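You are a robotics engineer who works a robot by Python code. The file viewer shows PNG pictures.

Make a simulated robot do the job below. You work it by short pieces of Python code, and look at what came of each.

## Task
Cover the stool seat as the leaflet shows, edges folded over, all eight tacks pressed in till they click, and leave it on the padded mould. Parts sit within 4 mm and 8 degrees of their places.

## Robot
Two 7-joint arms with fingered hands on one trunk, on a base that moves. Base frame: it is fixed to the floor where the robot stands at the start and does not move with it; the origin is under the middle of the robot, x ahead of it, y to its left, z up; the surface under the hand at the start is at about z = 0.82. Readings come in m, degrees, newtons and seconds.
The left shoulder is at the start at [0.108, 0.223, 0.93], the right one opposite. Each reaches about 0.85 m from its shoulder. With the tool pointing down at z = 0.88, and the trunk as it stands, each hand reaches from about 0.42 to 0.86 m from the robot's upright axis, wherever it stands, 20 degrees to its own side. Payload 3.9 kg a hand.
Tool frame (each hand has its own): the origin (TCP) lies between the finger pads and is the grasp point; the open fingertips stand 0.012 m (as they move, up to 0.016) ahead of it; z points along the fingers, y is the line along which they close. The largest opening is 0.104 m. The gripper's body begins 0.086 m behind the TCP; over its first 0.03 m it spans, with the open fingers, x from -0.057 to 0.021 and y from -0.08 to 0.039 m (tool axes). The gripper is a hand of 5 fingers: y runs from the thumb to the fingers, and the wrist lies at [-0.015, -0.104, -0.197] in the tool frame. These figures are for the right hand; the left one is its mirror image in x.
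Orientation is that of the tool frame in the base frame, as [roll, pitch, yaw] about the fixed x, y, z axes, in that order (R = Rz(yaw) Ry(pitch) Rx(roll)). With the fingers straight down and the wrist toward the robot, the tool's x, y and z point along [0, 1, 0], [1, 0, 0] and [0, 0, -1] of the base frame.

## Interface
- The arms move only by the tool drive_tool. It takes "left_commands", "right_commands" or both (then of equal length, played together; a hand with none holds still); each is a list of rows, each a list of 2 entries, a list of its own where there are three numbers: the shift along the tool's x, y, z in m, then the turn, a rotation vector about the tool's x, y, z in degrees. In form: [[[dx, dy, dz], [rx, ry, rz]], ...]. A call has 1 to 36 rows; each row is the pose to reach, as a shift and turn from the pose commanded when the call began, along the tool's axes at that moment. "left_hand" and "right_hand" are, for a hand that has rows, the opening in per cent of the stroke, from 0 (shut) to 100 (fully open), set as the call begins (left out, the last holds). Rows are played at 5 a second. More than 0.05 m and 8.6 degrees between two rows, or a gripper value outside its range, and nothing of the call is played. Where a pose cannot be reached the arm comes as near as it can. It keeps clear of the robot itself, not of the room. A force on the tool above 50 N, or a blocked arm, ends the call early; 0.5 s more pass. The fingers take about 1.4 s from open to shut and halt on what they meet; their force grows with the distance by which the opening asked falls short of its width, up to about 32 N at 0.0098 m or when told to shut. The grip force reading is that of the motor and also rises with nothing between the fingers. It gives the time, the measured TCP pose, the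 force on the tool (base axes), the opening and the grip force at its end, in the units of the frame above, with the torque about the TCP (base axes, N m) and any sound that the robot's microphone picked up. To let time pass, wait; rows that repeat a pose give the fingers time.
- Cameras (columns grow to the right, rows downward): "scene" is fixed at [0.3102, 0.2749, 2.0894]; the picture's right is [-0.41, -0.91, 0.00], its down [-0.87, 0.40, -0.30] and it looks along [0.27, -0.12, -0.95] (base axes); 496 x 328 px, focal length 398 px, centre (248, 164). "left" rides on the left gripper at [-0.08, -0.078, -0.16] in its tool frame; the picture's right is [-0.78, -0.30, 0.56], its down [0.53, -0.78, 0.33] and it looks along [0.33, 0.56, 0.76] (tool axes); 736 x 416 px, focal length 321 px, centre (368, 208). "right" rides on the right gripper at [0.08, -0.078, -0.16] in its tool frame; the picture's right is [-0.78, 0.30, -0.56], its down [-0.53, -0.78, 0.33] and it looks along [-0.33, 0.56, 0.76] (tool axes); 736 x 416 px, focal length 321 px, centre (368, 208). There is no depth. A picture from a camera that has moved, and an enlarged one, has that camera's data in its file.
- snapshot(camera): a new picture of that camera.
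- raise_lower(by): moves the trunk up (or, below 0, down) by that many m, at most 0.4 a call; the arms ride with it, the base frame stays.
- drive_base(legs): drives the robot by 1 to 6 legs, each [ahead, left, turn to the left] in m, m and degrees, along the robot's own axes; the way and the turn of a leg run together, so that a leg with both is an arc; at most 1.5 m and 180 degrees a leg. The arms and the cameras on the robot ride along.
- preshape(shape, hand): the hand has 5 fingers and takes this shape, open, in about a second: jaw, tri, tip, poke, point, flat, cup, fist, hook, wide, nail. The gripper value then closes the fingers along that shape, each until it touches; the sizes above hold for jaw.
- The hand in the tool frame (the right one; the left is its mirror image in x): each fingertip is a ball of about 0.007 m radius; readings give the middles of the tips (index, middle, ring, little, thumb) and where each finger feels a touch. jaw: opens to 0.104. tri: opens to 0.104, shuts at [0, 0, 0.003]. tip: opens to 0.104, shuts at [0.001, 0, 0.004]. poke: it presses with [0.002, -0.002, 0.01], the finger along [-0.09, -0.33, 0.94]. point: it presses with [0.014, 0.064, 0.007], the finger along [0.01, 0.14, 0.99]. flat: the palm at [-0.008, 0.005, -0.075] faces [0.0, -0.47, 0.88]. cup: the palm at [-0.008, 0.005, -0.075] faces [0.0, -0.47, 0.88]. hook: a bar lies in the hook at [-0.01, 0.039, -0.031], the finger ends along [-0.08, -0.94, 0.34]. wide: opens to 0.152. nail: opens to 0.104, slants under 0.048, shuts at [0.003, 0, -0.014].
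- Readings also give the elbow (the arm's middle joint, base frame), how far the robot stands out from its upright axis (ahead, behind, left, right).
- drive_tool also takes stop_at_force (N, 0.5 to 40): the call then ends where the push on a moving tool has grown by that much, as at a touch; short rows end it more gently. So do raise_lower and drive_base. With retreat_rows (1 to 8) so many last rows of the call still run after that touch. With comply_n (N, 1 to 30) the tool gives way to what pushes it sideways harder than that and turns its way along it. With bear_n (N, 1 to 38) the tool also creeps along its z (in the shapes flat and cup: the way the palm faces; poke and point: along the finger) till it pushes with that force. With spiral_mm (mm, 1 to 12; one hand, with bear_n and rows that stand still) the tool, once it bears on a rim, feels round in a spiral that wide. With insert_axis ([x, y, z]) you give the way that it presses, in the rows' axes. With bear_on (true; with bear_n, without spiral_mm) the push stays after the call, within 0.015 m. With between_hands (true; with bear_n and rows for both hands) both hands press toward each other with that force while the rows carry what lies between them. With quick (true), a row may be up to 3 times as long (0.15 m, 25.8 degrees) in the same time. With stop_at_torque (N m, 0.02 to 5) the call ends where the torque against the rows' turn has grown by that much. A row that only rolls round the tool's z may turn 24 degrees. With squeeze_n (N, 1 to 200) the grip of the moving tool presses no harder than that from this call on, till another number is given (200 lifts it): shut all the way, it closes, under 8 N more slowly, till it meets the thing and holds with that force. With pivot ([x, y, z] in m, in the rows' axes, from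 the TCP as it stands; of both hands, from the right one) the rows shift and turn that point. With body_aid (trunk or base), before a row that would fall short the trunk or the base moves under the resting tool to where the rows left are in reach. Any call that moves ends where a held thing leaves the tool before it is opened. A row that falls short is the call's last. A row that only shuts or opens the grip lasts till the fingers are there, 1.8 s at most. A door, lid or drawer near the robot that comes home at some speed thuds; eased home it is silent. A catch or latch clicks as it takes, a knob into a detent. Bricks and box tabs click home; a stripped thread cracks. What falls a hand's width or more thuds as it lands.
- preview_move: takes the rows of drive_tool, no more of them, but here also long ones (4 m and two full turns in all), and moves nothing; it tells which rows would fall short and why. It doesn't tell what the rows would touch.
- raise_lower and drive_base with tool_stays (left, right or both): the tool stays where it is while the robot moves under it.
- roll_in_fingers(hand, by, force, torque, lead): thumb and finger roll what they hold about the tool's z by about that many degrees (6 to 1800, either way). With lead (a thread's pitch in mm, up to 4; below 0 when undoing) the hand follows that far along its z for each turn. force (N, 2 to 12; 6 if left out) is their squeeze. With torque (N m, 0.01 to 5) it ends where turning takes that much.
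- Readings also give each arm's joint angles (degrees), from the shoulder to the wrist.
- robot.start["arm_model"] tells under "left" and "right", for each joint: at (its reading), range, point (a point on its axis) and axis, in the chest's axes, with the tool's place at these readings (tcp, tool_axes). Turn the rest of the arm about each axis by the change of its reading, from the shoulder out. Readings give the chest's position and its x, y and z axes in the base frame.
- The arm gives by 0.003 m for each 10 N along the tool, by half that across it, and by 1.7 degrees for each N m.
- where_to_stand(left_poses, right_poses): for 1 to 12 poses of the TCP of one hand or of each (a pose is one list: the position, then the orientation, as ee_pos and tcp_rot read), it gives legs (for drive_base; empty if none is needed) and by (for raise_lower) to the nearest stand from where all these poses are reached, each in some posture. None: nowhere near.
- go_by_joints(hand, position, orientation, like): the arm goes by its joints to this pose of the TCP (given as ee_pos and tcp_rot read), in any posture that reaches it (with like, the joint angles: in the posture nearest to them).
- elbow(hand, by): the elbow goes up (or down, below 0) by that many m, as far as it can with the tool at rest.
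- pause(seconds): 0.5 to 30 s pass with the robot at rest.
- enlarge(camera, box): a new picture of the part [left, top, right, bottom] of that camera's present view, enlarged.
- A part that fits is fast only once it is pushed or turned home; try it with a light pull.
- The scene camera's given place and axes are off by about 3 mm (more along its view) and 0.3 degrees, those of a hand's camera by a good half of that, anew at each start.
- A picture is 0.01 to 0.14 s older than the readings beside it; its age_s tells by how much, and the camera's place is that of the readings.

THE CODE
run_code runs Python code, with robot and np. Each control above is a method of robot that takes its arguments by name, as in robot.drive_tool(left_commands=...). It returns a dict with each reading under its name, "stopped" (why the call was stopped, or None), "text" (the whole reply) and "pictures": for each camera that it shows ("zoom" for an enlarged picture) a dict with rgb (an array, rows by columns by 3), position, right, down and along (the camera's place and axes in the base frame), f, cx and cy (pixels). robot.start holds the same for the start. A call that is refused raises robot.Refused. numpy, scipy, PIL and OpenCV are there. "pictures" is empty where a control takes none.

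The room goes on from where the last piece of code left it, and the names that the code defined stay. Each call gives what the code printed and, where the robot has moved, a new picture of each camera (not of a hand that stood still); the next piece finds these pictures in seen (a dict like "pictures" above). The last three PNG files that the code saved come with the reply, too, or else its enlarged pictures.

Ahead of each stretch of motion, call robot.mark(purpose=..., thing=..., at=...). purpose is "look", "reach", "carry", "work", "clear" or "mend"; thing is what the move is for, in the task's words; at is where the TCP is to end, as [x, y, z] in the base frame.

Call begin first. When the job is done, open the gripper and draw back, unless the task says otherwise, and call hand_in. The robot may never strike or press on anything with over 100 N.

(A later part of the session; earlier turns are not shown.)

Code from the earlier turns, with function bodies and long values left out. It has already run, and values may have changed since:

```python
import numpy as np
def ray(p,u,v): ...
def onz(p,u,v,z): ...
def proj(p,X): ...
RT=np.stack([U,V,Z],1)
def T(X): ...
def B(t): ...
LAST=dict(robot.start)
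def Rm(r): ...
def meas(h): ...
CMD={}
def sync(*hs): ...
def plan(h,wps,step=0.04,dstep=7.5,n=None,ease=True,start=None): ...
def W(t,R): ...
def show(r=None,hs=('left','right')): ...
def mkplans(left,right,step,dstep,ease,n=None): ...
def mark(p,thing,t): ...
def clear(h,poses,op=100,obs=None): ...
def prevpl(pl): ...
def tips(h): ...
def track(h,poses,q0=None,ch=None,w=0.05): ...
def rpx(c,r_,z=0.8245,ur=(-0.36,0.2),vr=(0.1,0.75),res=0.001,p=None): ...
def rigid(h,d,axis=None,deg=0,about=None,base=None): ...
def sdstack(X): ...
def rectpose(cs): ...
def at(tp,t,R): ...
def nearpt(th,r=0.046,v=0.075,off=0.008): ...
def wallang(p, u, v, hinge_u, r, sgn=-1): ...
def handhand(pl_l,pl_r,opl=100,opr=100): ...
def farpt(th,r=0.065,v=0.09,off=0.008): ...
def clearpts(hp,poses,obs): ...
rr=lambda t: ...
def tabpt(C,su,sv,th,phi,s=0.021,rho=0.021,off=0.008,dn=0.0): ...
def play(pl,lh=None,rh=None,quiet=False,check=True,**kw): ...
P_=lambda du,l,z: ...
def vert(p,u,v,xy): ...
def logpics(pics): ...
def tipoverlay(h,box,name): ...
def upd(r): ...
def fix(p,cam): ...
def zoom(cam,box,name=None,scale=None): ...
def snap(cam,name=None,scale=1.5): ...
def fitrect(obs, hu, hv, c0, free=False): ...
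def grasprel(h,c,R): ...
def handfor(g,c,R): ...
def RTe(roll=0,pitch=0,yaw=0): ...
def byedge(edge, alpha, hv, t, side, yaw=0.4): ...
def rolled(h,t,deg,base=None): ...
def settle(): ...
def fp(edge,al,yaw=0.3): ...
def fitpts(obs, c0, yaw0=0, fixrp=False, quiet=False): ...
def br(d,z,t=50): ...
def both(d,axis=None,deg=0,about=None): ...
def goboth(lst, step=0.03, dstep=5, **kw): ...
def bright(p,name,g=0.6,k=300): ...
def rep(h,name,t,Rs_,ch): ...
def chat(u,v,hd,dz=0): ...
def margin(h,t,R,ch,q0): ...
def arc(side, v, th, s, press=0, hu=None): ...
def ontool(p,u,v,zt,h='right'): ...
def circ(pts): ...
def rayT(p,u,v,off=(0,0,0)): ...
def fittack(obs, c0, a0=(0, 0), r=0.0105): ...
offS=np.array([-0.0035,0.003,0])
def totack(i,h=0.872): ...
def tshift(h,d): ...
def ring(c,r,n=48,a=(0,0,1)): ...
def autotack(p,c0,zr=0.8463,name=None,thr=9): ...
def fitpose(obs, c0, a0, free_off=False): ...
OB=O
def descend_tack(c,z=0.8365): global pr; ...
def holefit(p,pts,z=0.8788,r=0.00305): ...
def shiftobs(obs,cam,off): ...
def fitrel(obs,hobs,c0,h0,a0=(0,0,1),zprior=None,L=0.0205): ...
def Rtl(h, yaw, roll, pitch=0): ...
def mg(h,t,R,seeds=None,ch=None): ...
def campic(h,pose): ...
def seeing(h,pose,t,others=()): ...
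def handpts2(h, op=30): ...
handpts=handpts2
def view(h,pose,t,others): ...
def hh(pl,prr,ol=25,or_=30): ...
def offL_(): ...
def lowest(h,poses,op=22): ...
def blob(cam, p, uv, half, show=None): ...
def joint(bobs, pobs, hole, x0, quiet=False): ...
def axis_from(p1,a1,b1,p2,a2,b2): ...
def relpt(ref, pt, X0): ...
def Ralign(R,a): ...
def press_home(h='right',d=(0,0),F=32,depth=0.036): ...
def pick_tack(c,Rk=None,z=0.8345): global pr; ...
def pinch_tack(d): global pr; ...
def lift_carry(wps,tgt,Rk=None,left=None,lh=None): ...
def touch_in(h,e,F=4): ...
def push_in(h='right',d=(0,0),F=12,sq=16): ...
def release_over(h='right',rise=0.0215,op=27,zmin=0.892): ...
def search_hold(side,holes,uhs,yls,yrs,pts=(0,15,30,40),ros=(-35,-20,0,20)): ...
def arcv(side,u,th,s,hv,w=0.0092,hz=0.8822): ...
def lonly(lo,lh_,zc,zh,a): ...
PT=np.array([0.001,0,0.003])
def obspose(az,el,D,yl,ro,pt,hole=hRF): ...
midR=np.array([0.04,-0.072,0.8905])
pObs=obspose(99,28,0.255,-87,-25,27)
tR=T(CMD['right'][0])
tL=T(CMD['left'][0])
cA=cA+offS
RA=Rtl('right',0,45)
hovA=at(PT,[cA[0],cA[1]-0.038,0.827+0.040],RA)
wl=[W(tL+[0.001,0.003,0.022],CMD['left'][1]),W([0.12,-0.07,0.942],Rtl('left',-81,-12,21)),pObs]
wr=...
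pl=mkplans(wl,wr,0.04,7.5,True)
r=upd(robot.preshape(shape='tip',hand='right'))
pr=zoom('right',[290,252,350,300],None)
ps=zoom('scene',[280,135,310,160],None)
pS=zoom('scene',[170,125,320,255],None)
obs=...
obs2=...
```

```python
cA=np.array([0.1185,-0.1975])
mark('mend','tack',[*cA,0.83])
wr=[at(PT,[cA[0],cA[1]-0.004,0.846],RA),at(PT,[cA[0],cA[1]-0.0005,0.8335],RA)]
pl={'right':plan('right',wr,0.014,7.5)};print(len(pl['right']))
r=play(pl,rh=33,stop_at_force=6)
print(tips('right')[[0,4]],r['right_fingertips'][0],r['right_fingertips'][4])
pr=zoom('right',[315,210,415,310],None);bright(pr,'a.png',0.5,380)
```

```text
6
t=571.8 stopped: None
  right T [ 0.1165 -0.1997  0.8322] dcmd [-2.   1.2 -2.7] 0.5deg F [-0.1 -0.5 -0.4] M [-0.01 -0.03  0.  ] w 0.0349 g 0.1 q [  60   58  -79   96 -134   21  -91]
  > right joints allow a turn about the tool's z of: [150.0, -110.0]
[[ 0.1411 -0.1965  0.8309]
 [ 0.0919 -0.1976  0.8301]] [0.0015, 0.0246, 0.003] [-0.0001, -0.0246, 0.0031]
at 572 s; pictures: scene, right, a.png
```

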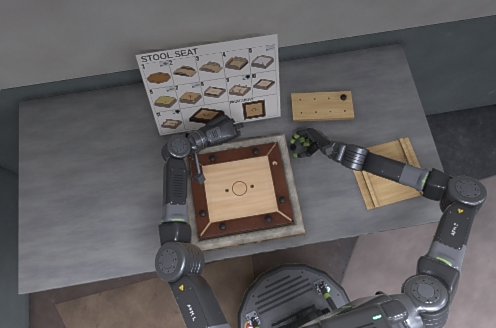

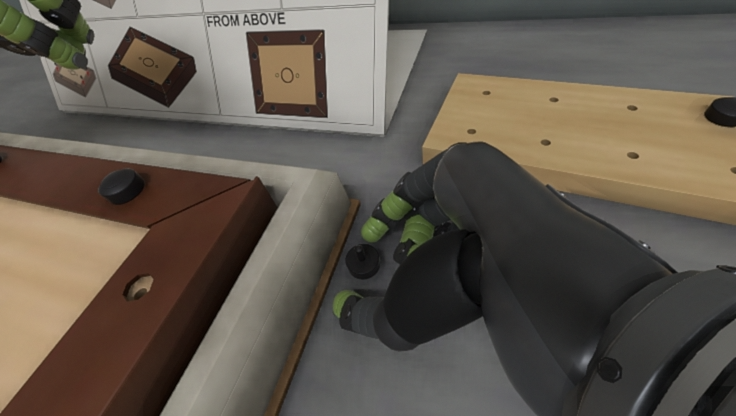

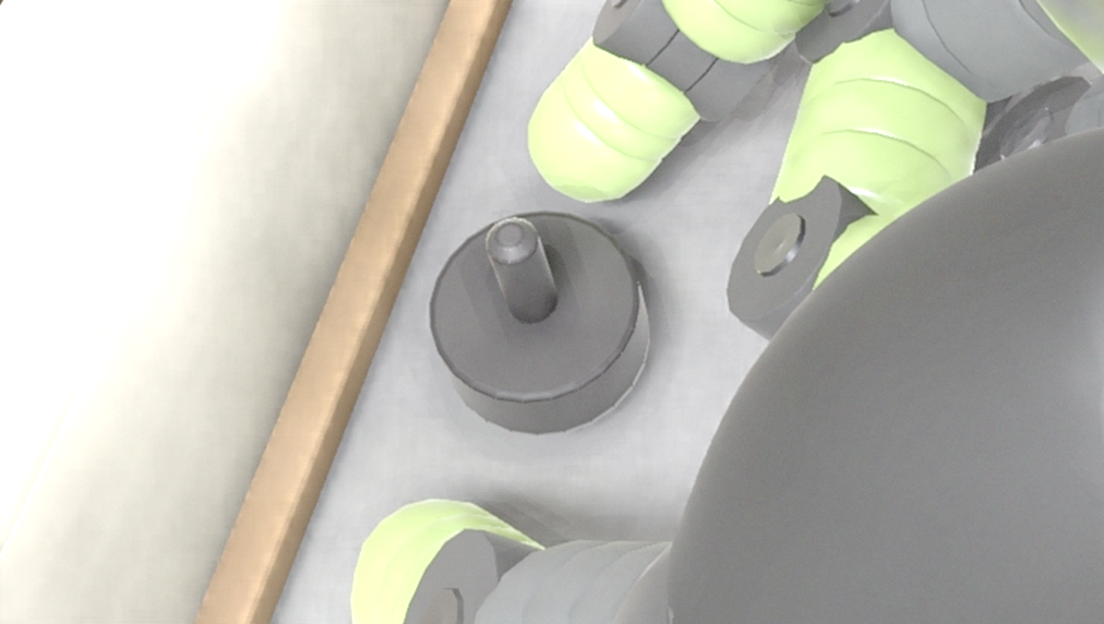

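```python
obs=OB('r',pr,[(430,315),(434,288),(447,260),(468,237),(553,212),(580,217),(605,229),(624,250),(636,275),(639,303),(634,332),(620,359),(599,381),(573,395),(543,402),(510,401),(480,392),(455,374),(437,347)],0.0075,0.0105)\
+OB('r',pr,[(466,405),(490,423),(519,432),(549,434),(578,426),(605,412),(628,392),(644,365),(650,335)],0,0.0105)+OB('r',pr,[(511,234)],0.0205,0)
c,a=fitpose(obs,[0.12,-0.197,0.8225],[0,0,-1])
o,d=ray(pr,0,0);cc=B(c+[0,0,0.0075]);cam=pr['position']
for z in (0.8295,0.8305,0.8315): 
    X=cam+(cc-cam)*(z-cam[2])/(cc[2]-cam[2]);print(z,T(X))
print(tips('right')[[0,4]].mean(0))
```

```text
rim centre [ 0.1204 -0.1963  0.8215] axis [ 0.005  0.009 -1.   ] tilt 179.4 az 60.0 off [0. 0. 0.] rms 0.13
0.8295 [ 0.1202 -0.1965  0.8295]
0.8305 [ 0.1197 -0.1968  0.8305]
0.8315 [ 0.1192 -0.1972  0.8315]
[ 0.1165 -0.197   0.8305]
at 572 s; pictures: none, as the robot has not moved
```

```python
sync('right')
r=play({'right':[rigid('right',[0.003,0,-0.0012]),rigid('right',[0.0032,0,-0.0026]),rigid('right',[0.0032,0,-0.0034])]},rh=27,stop_at_force=2.5)
print(tips('right')[[0,4]],r['right_fingertips'][0],r['right_fingertips'][4])
pr=zoom('right',[315,210,415,310],None);bright(pr,'a.png',0.5,380)
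```

```text
t=573.4 stopped: stopped in row 3 (right hand): the force on the tool changed by as much as was asked; the commanded pose now lies on the row's line, as far along as the tool got
  right T [ 0.1202 -0.2018  0.8297] dcmd [ 0.5 -2.1  0.9] 0.0deg F [ 0.2 -0.   1.1] M [0.01 0.03 0.02] w 0.0279 g 1.5 q [  61   57  -80   95 -133   21  -92]
  > right_touch: [[-0.0044, 0.0197, 0.0106], -, -, -, [-0.0055, -0.0186, 0.0104]]
  > right joints allow a turn about the tool's z of: [150.0, -110.0]
  > stopped in row 3 (right hand): the force on the tool changed by as much as was asked; the commanded pose now lies on the row's line, as far along as the tool got
[[ 0.1388 -0.199   0.8279]
 [ 0.1017 -0.1995  0.8296]] [0.0008, 0.0186, 0.0032] [0.0015, -0.0185, 0.0018]
at 573 s; pictures: scene, right, a.png
```

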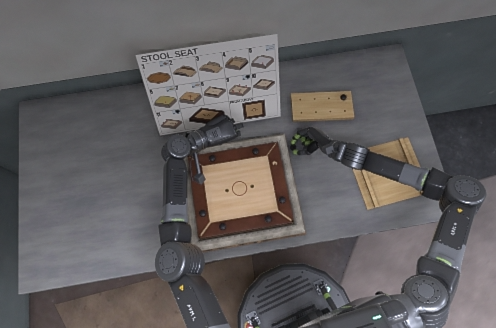

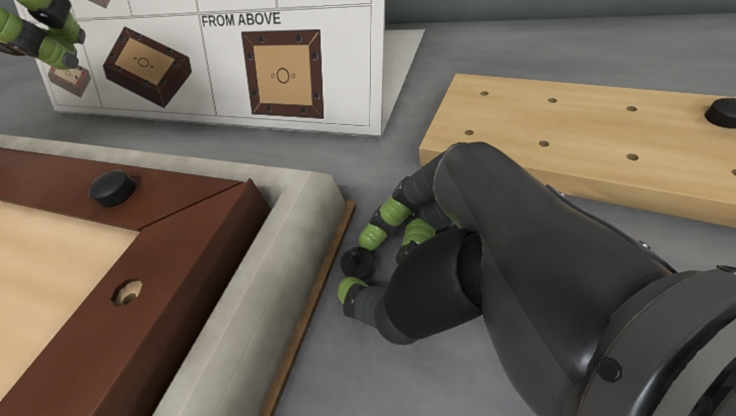

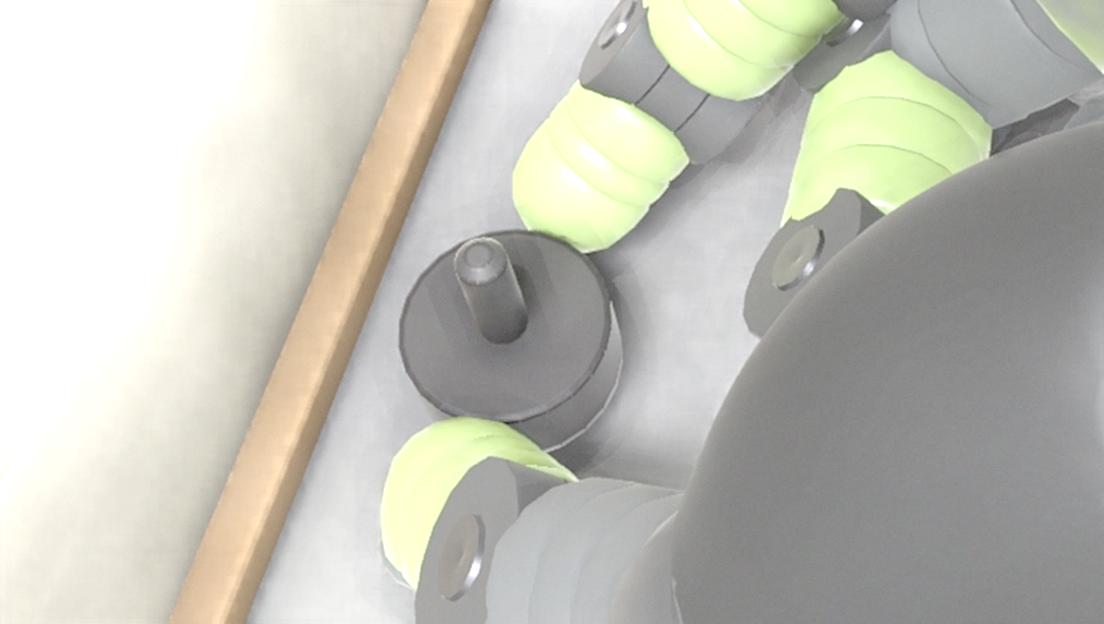

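```python
obs=OB('r',pr,[(399,335),(403,307),(416,279),(438,255),(523,230),(550,235),(606,290),(610,320),(605,349),(592,376),(571,400),(545,415),(515,422),(481,420),(450,411),(425,393),(407,366)],0.0075,0.0105)\
+OB('r',pr,[(548,450),(577,434),(600,413),(616,386),(622,355)],0,0.0105)+OB('r',pr,[(480,254)],0.0205,0)
c,a=fitpose(obs,[0.12,-0.197,0.8225],[0,0,-1])
cc=B(c+[0,0,0.0075]);cam=pr['position']
for z in (0.8285,0.8295,0.8305): 
    X=cam+(cc-cam)*(z-cam[2])/(cc[2]-cam[2]);print(z,T(X))
print(tips('right')[[0,4]].mean(0))
tipoverlay('right',[315,210,415,310],'b.png');
```

```text
rim centre [ 0.122  -0.1967  0.8206] axis [-0.004  0.011 -1.   ] tilt 179.3 az 113.0 off [0. 0. 0.] rms 0.13
0.8285 [ 0.1218 -0.1968  0.8285]
0.8295 [ 0.1213 -0.1972  0.8295]
0.8305 [ 0.1208 -0.1975  0.8305]
[ 0.1202 -0.1992  0.8287]
at 573 s; pictures: b.png
```

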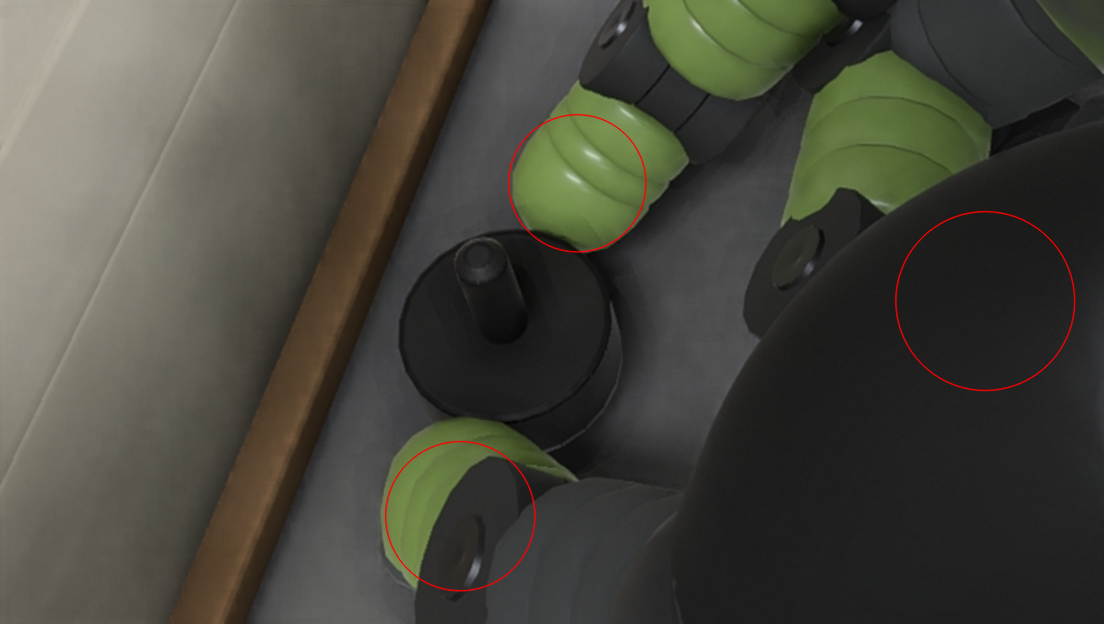

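```python
sync('right')
r=play({'right':[rigid('right',[0.0007,0.0022,-0.0003])]},quiet=True)
print(tips('right')[[0,4]],r['right_force'])
r=play({'right':[CMD['right']]*2},rh=0,squeeze_n=13)
print(tips('right')[[0,4]],r['right_fingertips'][0],r['right_fingertips'][4])
pr=zoom('right',[315,210,415,310],None);bright(pr,'a.png',0.5,380)
```

```text
[[ 0.1395 -0.1951  0.8285]
 [ 0.1013 -0.1959  0.8296]] [-0.1, -1.4, 3.0]
t=575.3 stopped: None
  right T [ 0.1209 -0.1975  0.8301] dcmd [0.  2.1 0.7] 0.0deg F [-0.2  0.   2.6] M [ 0.03  0.01 -0.01] w 0.0225 g 9.1 q [  61   57  -80   95 -133   21  -92]
  > left_mean force: [-0.35, 0.03, -0.07]
  > right_mean force: [0.02, -0.07, 2.25]
  > right_touch: [[0.0004, 0.012, 0.0039], -, -, -, [0.0002, -0.012, 0.0052]]
  > right joints allow a turn about the tool's z of: [150.0, -110.0]
[[ 0.1369 -0.1946  0.8291]
 [ 0.1052 -0.1954  0.8297]] [0.0014, 0.016, 0.0026] [0.0011, -0.0157, 0.0018]
at 575 s; pictures: scene, right, a.png
```

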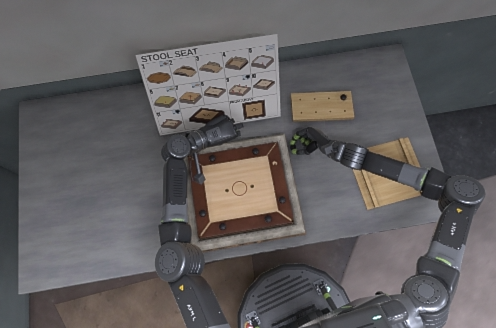

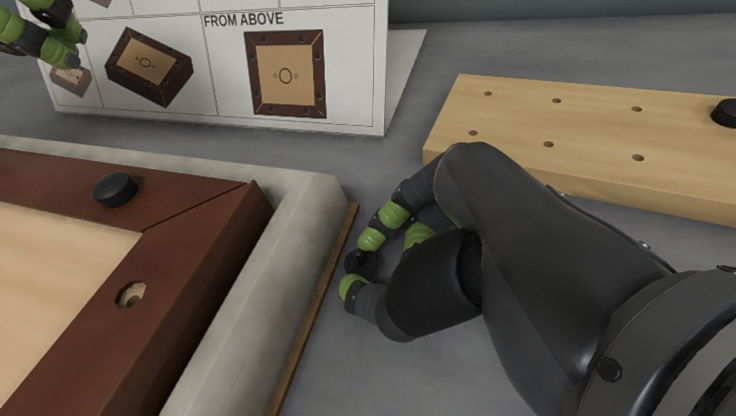

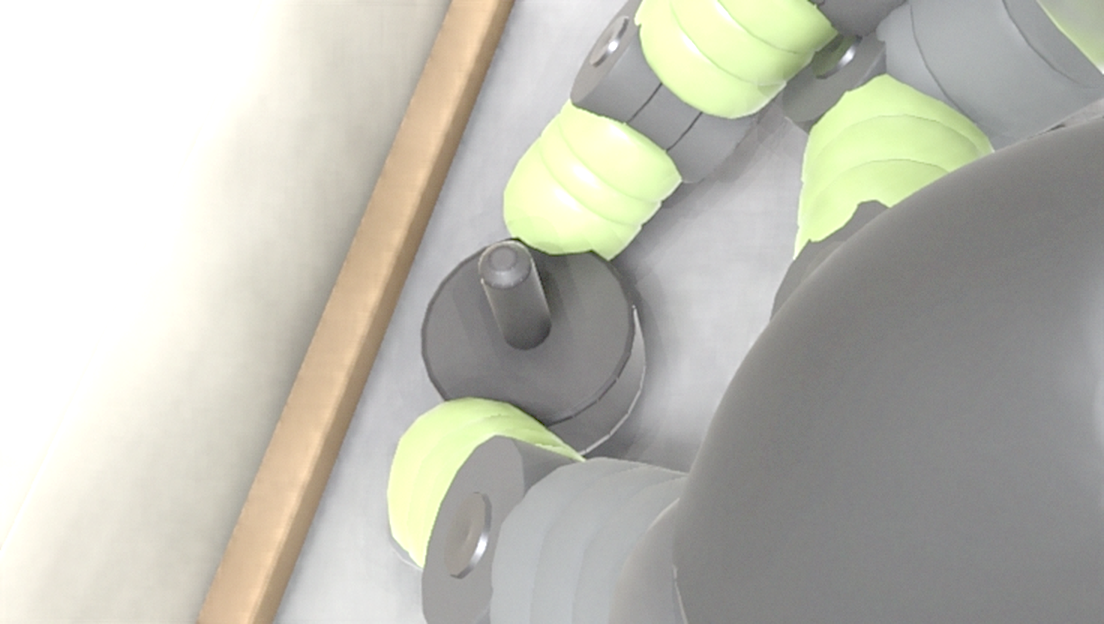

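```python
sync('right');mark('mend','tack',midR)
r=play({'right':[rigid('right',[0,-0.0005*k,z]) for k,z in enumerate((0.003,0.008,0.015))]})
print(r['right_fingertips'][0],r['right_fingertips'][4])
pr=zoom('right',[315,210,415,310],None);bright(pr,'a.png',0.5,380)
```

```text
t=576.5 stopped: None
  right T [ 0.1198 -0.2001  0.8458] dcmd [-1.  -1.7  0.7] 0.2deg F [ 0.2 -0.3 -0.4] M [-0.01 -0.   -0.01] w 0.018 g 5.3 q [  63   58  -80   96 -132   22  -93]
  > right_touch: [[0.0003, 0.0108, 0.004], -, -, -, [0.0012, -0.0095, 0.0035]]
  > right joints allow a turn about the tool's z of: [150.0, -110.0]
[-0.0007, 0.0161, 0.0044] [0.0005, -0.0156, 0.0033]
at 576 s; pictures: scene, right, a.png
```

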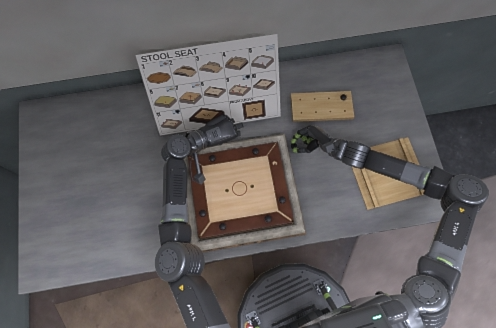

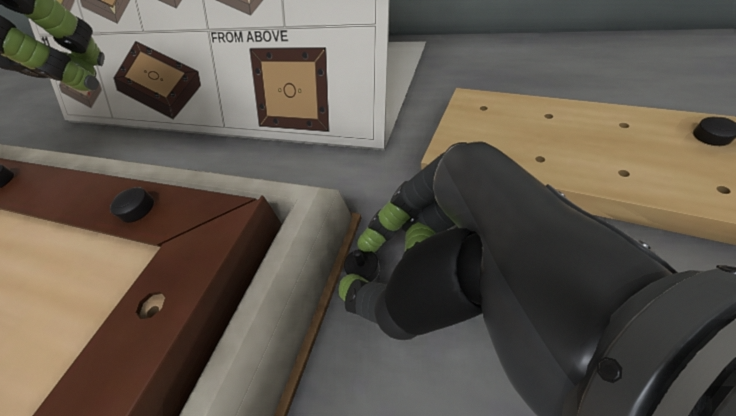

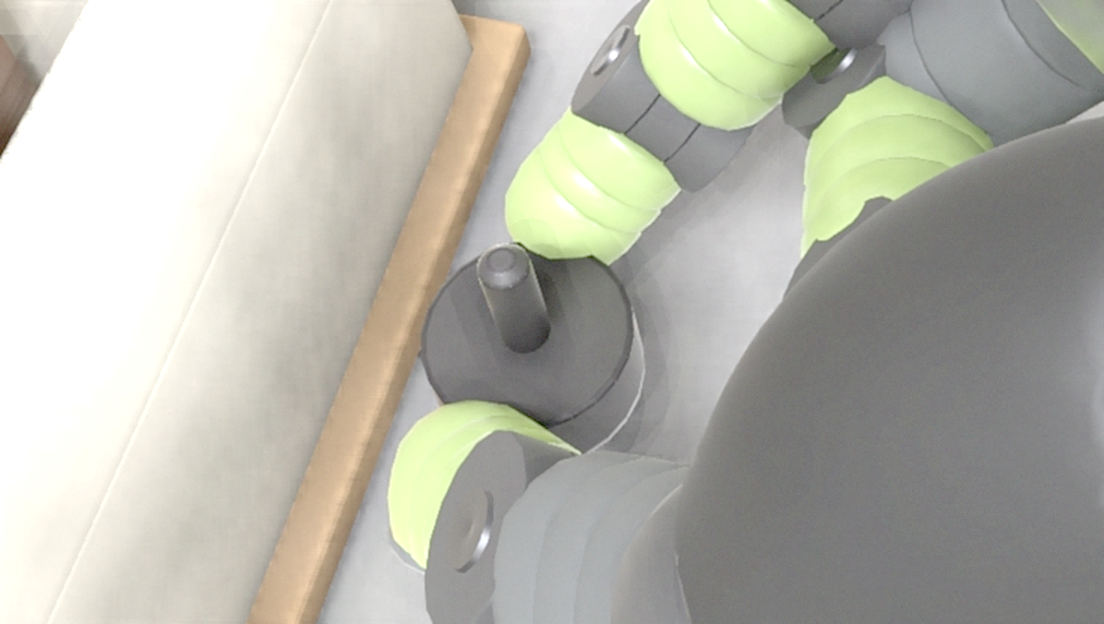

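```python
pr2=zoom('right',[315,210,415,310],None);bright(pr2,'a.png',0.5,380)
sync('right');t0=T(CMD['right'][0]+CMD['right'][1]@PT)
midR=np.array([0.035,-0.068,0.8905]);Rm1=Rtl('right',23,-45)
wr=[at(PT,[t0[0]-0.006,t0[1]-0.002,0.885],Rtl('right',2,42)),at(PT,[0.092,-0.165,0.908],Rtl('right',7,28)),at(PT,[0.055,-0.10,0.912],Rtl('right',15,-5)),at(PT,[0.038,-0.072,0.908],Rtl('right',21,-35)),at(PT,midR+[0,0,0.011],Rm1)]
p=plan('right',wr,0.03,7.5);print(len(p));print(min(hh(CMD['left'],q,0,25) for q in p));print(lowest('right',p,20));prevpl({'right':p})
print([x[1].round().astype(int).tolist() for x in track('right',p)][::3])
```

```text
15
0.05037795008769966
[(np.float64(0.853), [0.1, -0.2]), (np.float64(0.88), [0.1, -0.2]), (np.float64(0.895), [0.08, -0.19]), (np.float64(0.901), [0.07, -0.17]), (np.float64(0.902), [0.06, -0.15]), (np.float64(0.903), [0.09, -0.13]), (np.float64(0.904), [0.08, -0.11]), (np.float64(0.904), [0.07, -0.1]), (np.float64(0.904), [0.07, -0.09]), (np.float64(0.903), [0.06, -0.08]), (np.float64(0.902), [0.06, -0.07]), (np.float64(0.901), [0.06, -0.07]), (np.float64(0.898), [0.05, -0.06]), (np.float64(0.895), [0.05, -0.06]), (np.float64(0.893), [0.05, -0.06])]
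every row is in reach
[[66, 58, -81, 97, -127, 26, -96], [79, 53, -83, 104, -125, 50, -102], [88, 37, -90, 104, -130, 72, -103], [96, 21, -100, 98, -129, 86, -106], [101, 5, -112, 90, -127, 94, -111]]
at 576 s; pictures: scene, a.png
```

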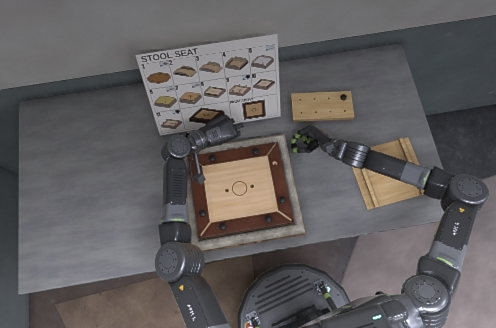

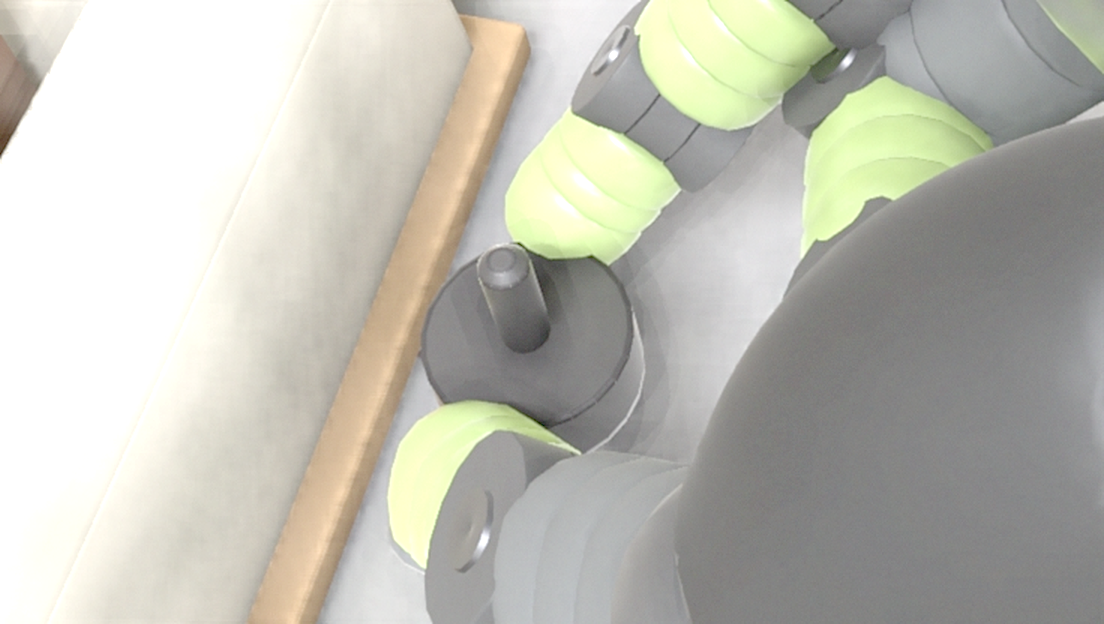

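```python
r=play({'right':p})
print(r['right_fingertips'][0],r['right_fingertips'][4],tips('right')[[0,4]])
pr=zoom('right',[315,210,415,310],None);bright(pr,'a.png',0.5,380)
q=proj(campic('left',meas('left')),B(midR));print(q)
pq=zoom('left',[int(q[0])-60,max(0,int(q[1])-50),int(q[0])+60,int(q[1])+40],None);bright(pq,'b.png',0.6,330)
```

```text
t=580.0 stopped: None
  right T [ 0.0349 -0.0668  0.9031] dcmd [ 0.5 -0.1 -1.2] 0.4deg F [ 0.1  0.3 -0.7] M [-0.01  0.01  0.01] w 0.0164 g 5.6 q [  95    4 -110   90 -135  102 -115]
  > right_touch: [[0.0, 0.0105, 0.0038], -, -, -, [0.0018, -0.0098, 0.0028]]
  > right joints allow a turn about the tool's z of: [60.0, -50.0]
[-0.0007, 0.0161, 0.0044] [0.0018, -0.0143, 0.0034] [[ 0.0511 -0.0637  0.9006]
 [ 0.0222 -0.0734  0.8994]]
[605.4532  82.062 ]
at 580 s; pictures: scene, right, a.png, b.png
```

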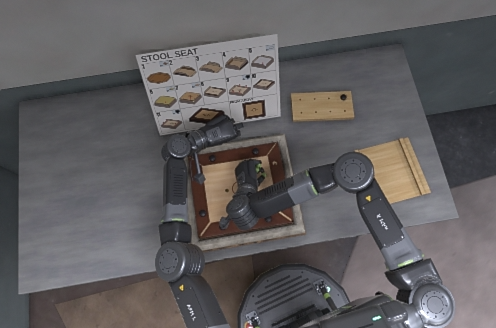

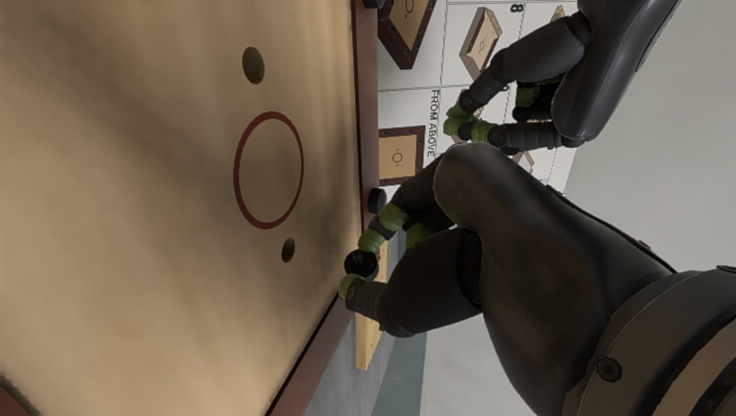

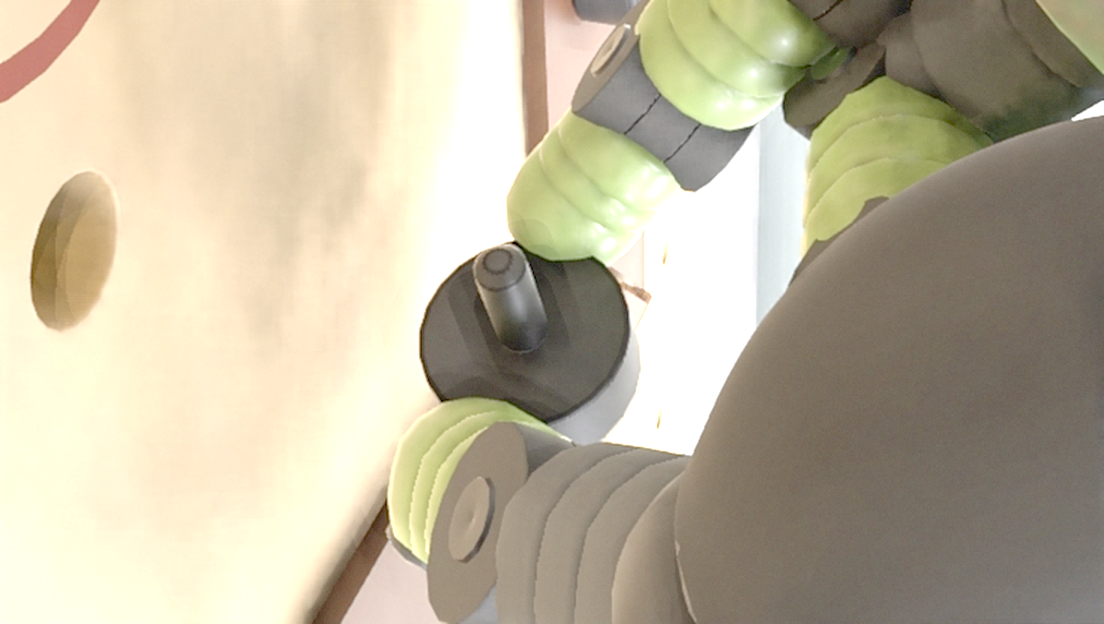

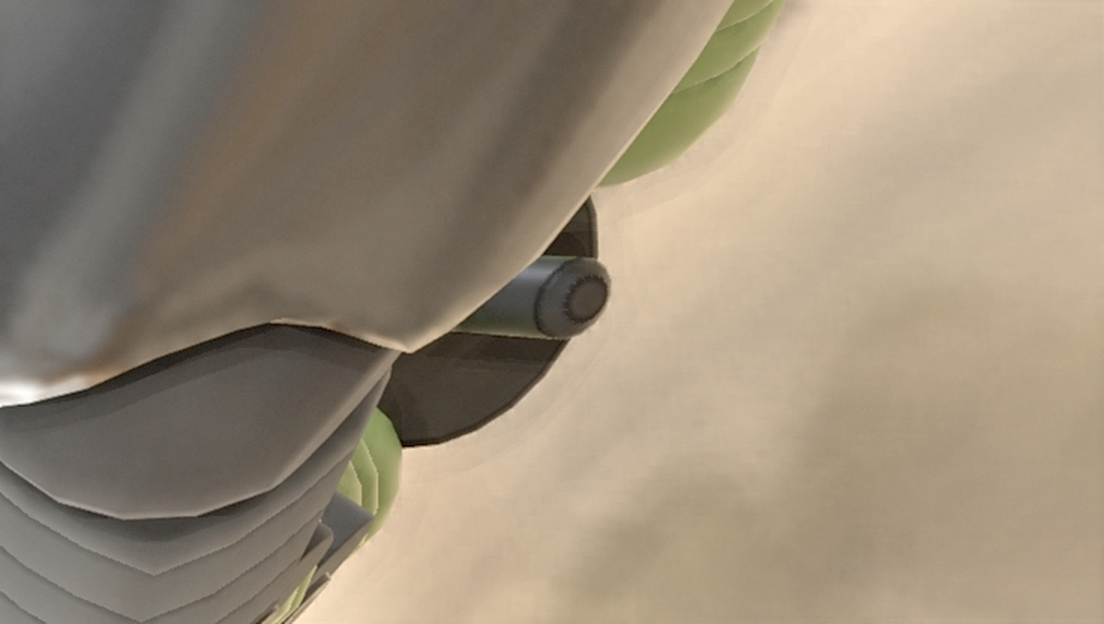

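```python
sync('right')
r=play({'right':[rigid('right',[0,0,-z]) for z in (0.003,0.006,0.008,0.0095,0.011,0.0125,0.014)]},stop_at_force=2)
print(r['right_fingertips'][0],r['right_fingertips'][4],tips('right')[[0,4]])
pr=zoom('right',[315,210,415,310],None);bright(pr,'a.png',0.5,330)
```

```text
t=582.0 stopped: stopped in row 7 (right hand): the force on the tool changed by as much as was asked; the commanded pose now lies on the row's line, as far along as the tool got
  right T [ 0.0338 -0.0668  0.8941] dcmd [-1.1 -0.1  5. ] 0.1deg F [-0.5  0.2  1.4] M [-0.01 -0.01  0.01] w 0.0169 g 7.7 q [  94    3 -110   90 -136  101 -114]
  > right_touch: [[0.0001, 0.0117, 0.0039], -, -, -, [0.0013, -0.0087, 0.0029]]
  > right joints allow a turn about the tool's z of: [60.0, -50.0]
  > stopped in row 7 (right hand): the force on the tool changed by as much as was asked; the commanded pose now lies on the row's line, as far along as the tool got
[0.0011, 0.0167, 0.0041] [0.0018, -0.0143, 0.0034] [[ 0.05   -0.0622  0.8905]
 [ 0.0211 -0.0735  0.8903]]
at 582 s; pictures: scene, right, a.png
```

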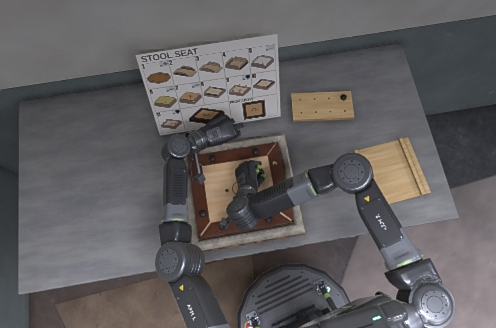

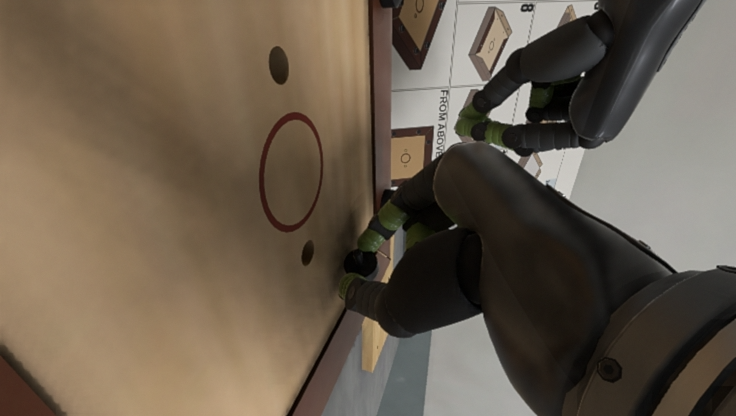

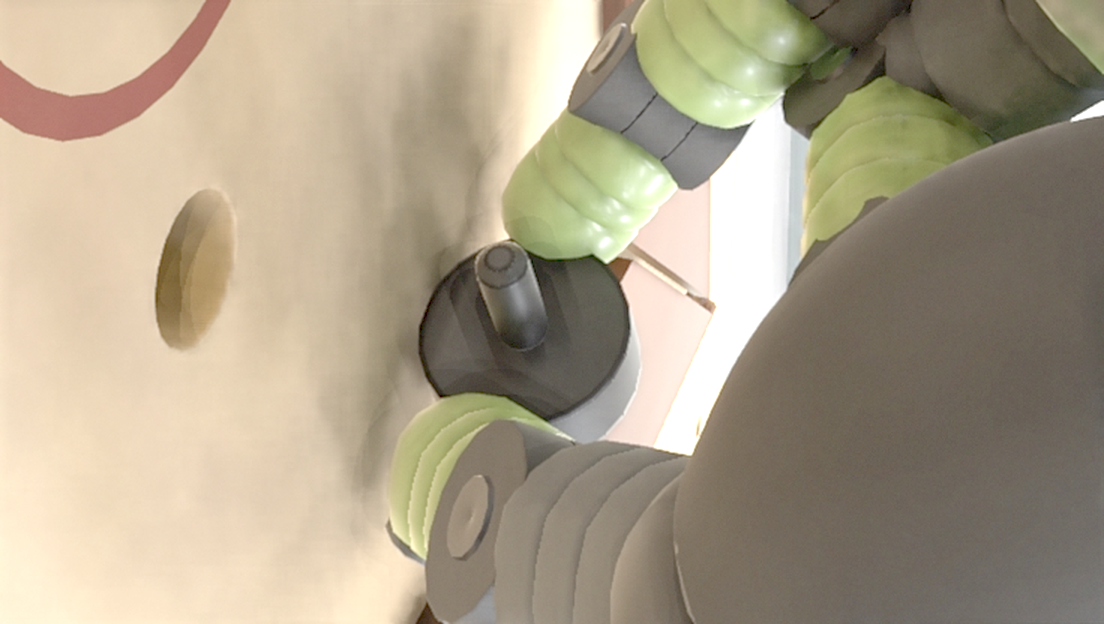

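```python
sync('right');t0=T(CMD['right'][0]+CMD['right'][1]@PT);print(t0)
Rm2=Rtl('right',23,45)
p=[CMD['right']]+plan('right',[at(PT,t0+[0,0,0.008],Rtl('right',23,-30)),at(PT,t0+[0,0,0.011],Rtl('right',23,5)),at(PT,t0+[0,0,0.007],Rm2)],0.03,8)
a_=handpts('right',38);Z=T(p[-1][0]+a_[:,:3]@p[-1][1].T);print((Z[:,2]-a_[:,3])[a_[:,2]<-0.02].min())
mark('mend','tack',t0)
r=play({'right':p},rh=38)
print(r['right_fingertips'][0],r['right_fingertips'][4],tips('right')[[0,4]])
pr=zoom('right',[315,215,405,305],None);bright(pr,'a.png',0.5,330)
q=proj(campic('left',meas('left')),B(t0));print(q)
pq=zoom('left',[int(q[0])-50,max(0,int(q[1])-40),int(q[0])+50,int(q[1])+35],None);bright(pq,'b.png',0.6,330)
```

```text
[ 0.0344 -0.0681  0.8913]
0.899171148585244
t=586.2 stopped: None
  right T [ 0.0363 -0.0707  0.8975] dcmd [ 0.8  0.  -2.2] 0.2deg F [0.3 0.1 0.7] M [ 0.04 -0.01 -0.01] w 0.0388 g 0.0 q [  72   48  -83  102 -111   28 -116]
  > right joints allow a turn about the tool's z of: [170.0, -10.0]
[-0.0005, 0.027, 0.0039] [0.0001, -0.0273, 0.0024] [[ 0.0602 -0.0579  0.8945]
 [ 0.0105 -0.0798  0.8958]]
[606.3786  80.2771]
at 586 s; pictures: scene, right, a.png, b.png
```

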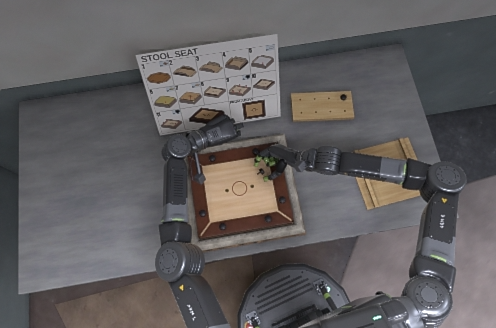

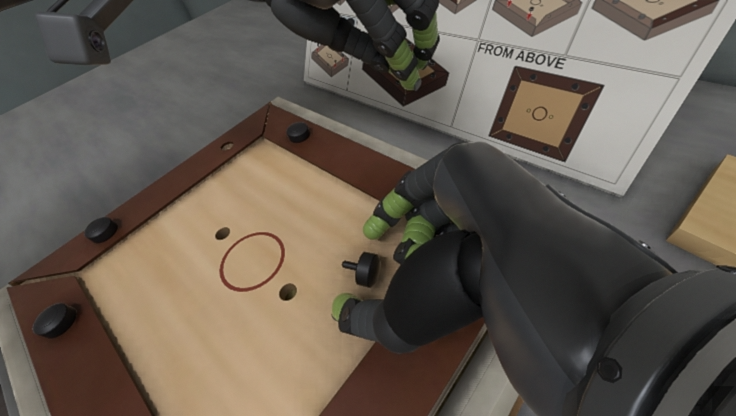

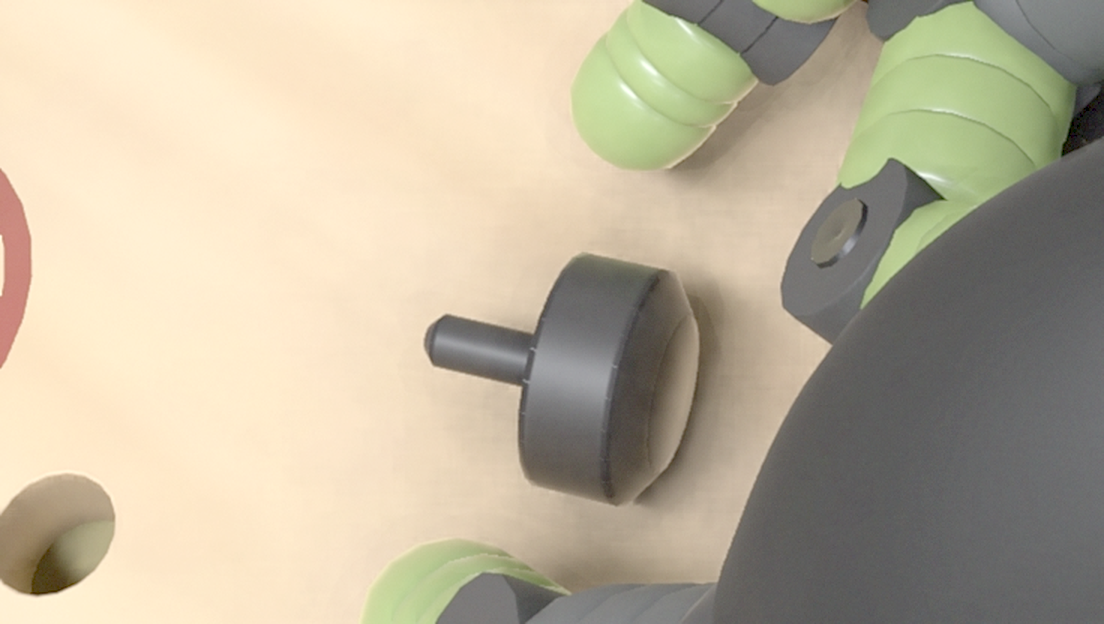

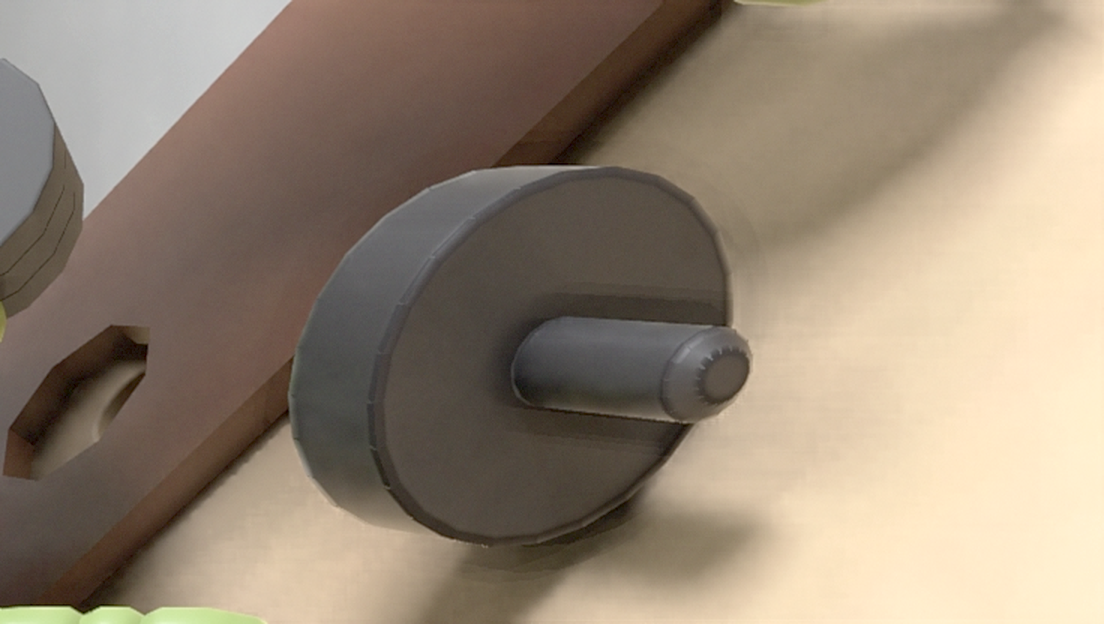

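```python
obs=OB('r',pr,[(582,253),(566,266),(550,292),(537,325),(528,350),(522,385),(518,420),(519,455),(527,481)],0.0075,0.0105)\
+OB('r',pr,[(668,270),(654,275),(638,297),(622,335),(611,372),(605,410),(602,450),(606,490),(617,505)],0,0.0105)+OB('r',pr,[(430,341)],0.0205,0)\
+OB('l',pq,[(610,167),(660,177),(700,207),(723,248),(732,295),(690,432),(645,485),(590,522),(535,542),(483,545),(440,532),(405,508),(382,478),(371,445),(368,403),(378,352),(400,303),(432,257),(472,217),(520,187),(565,170)],0.0075,0.0105)\
+OB('l',pq,[(478,168),(430,185),(385,215),(346,252),(316,297),(297,350),(289,398),(294,442),(312,477),(340,505)],0,0.0105)+OB('l',pq,[(724,377)],0.0205,0)
c,a=fitpose(obs,[0.036,-0.072,0.89],[0.39,-0.92,0],True)
P,R=meas('right');print('pinch axis',R[:,1]@RT,'x',R[:,0]@RT,'offL',offL_())
m=c-0.004*a;print('head mid',m,'tips mid',tips('right')[[0,4]].mean(0))
cam=T(pr['position'])
for z in (0.8895,0.8905,0.8915): print(z,cam+(m-cam)*(z-cam[2])/(m[2]-cam[2]))
```

```text
rim centre [ 0.0382 -0.0755  0.8901] axis [ 0.38  -0.925  0.007] tilt 89.6 az -68.0 off [ 1.1  1.  -0.9] rms 0.09
pinch axis [0.9194 0.3933 0.0025] x [-0.2797  0.6494  0.7071] offL [0.0019 0.0009 0.0026]
head mid [ 0.0366 -0.0718  0.8901] tips mid [ 0.0353 -0.0689  0.8951]
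0.8895 [ 0.0368 -0.0715  0.8895]
0.8905 [ 0.0365 -0.072   0.8905]
0.8915 [ 0.0362 -0.0725  0.8915]
at 586 s; pictures: none, as the robot has not moved
```

```python
m=c-0.0032*a;m[2]=0.8912
sync('right');dlt=m-tips('right')[[0,4]].mean(0);print(dlt)
r=play({'right':[rigid('right',dlt*np.array([1,1,0.45])),rigid('right',dlt*np.array([1,1,0.85])),rigid('right',dlt)]},rh=28,stop_at_force=2.5)
print(r['right_fingertips'][0],r['right_fingertips'][4],tips('right')[[0,4]],tips('right')[[0,4]].mean(0)-m)
pr=tipoverlay('right',[315,215,405,305],'a.png')
pq=zoom('left',[int(q[0])-60,max(0,int(q[1])-50),int(q[0])+60,int(q[1])+45],None);bright(pq,'b.png',0.6,330)
```

```text
[ 0.0016 -0.0037 -0.0039]
t=587.3 stopped: None
  right T [ 0.0372 -0.076   0.8947] dcmd [-0.7 -1.6  1.1] 0.2deg F [-0.9  0.2  0.9] M [-0.01  0.03 -0.01] w 0.0294 g 0.0 q [  71   48  -84  101 -110   27 -117]
  > right joints allow a turn about the tool's z of: [170.0, 0.0]
[-0.0002, 0.0216, 0.0043] [-0.0002, -0.0221, 0.0031] [[ 0.0559 -0.0649  0.8916]
 [ 0.016  -0.0827  0.8923]] [-0.001  -0.0012  0.0007]
at 587 s; pictures: scene, right, a.png, b.png
```

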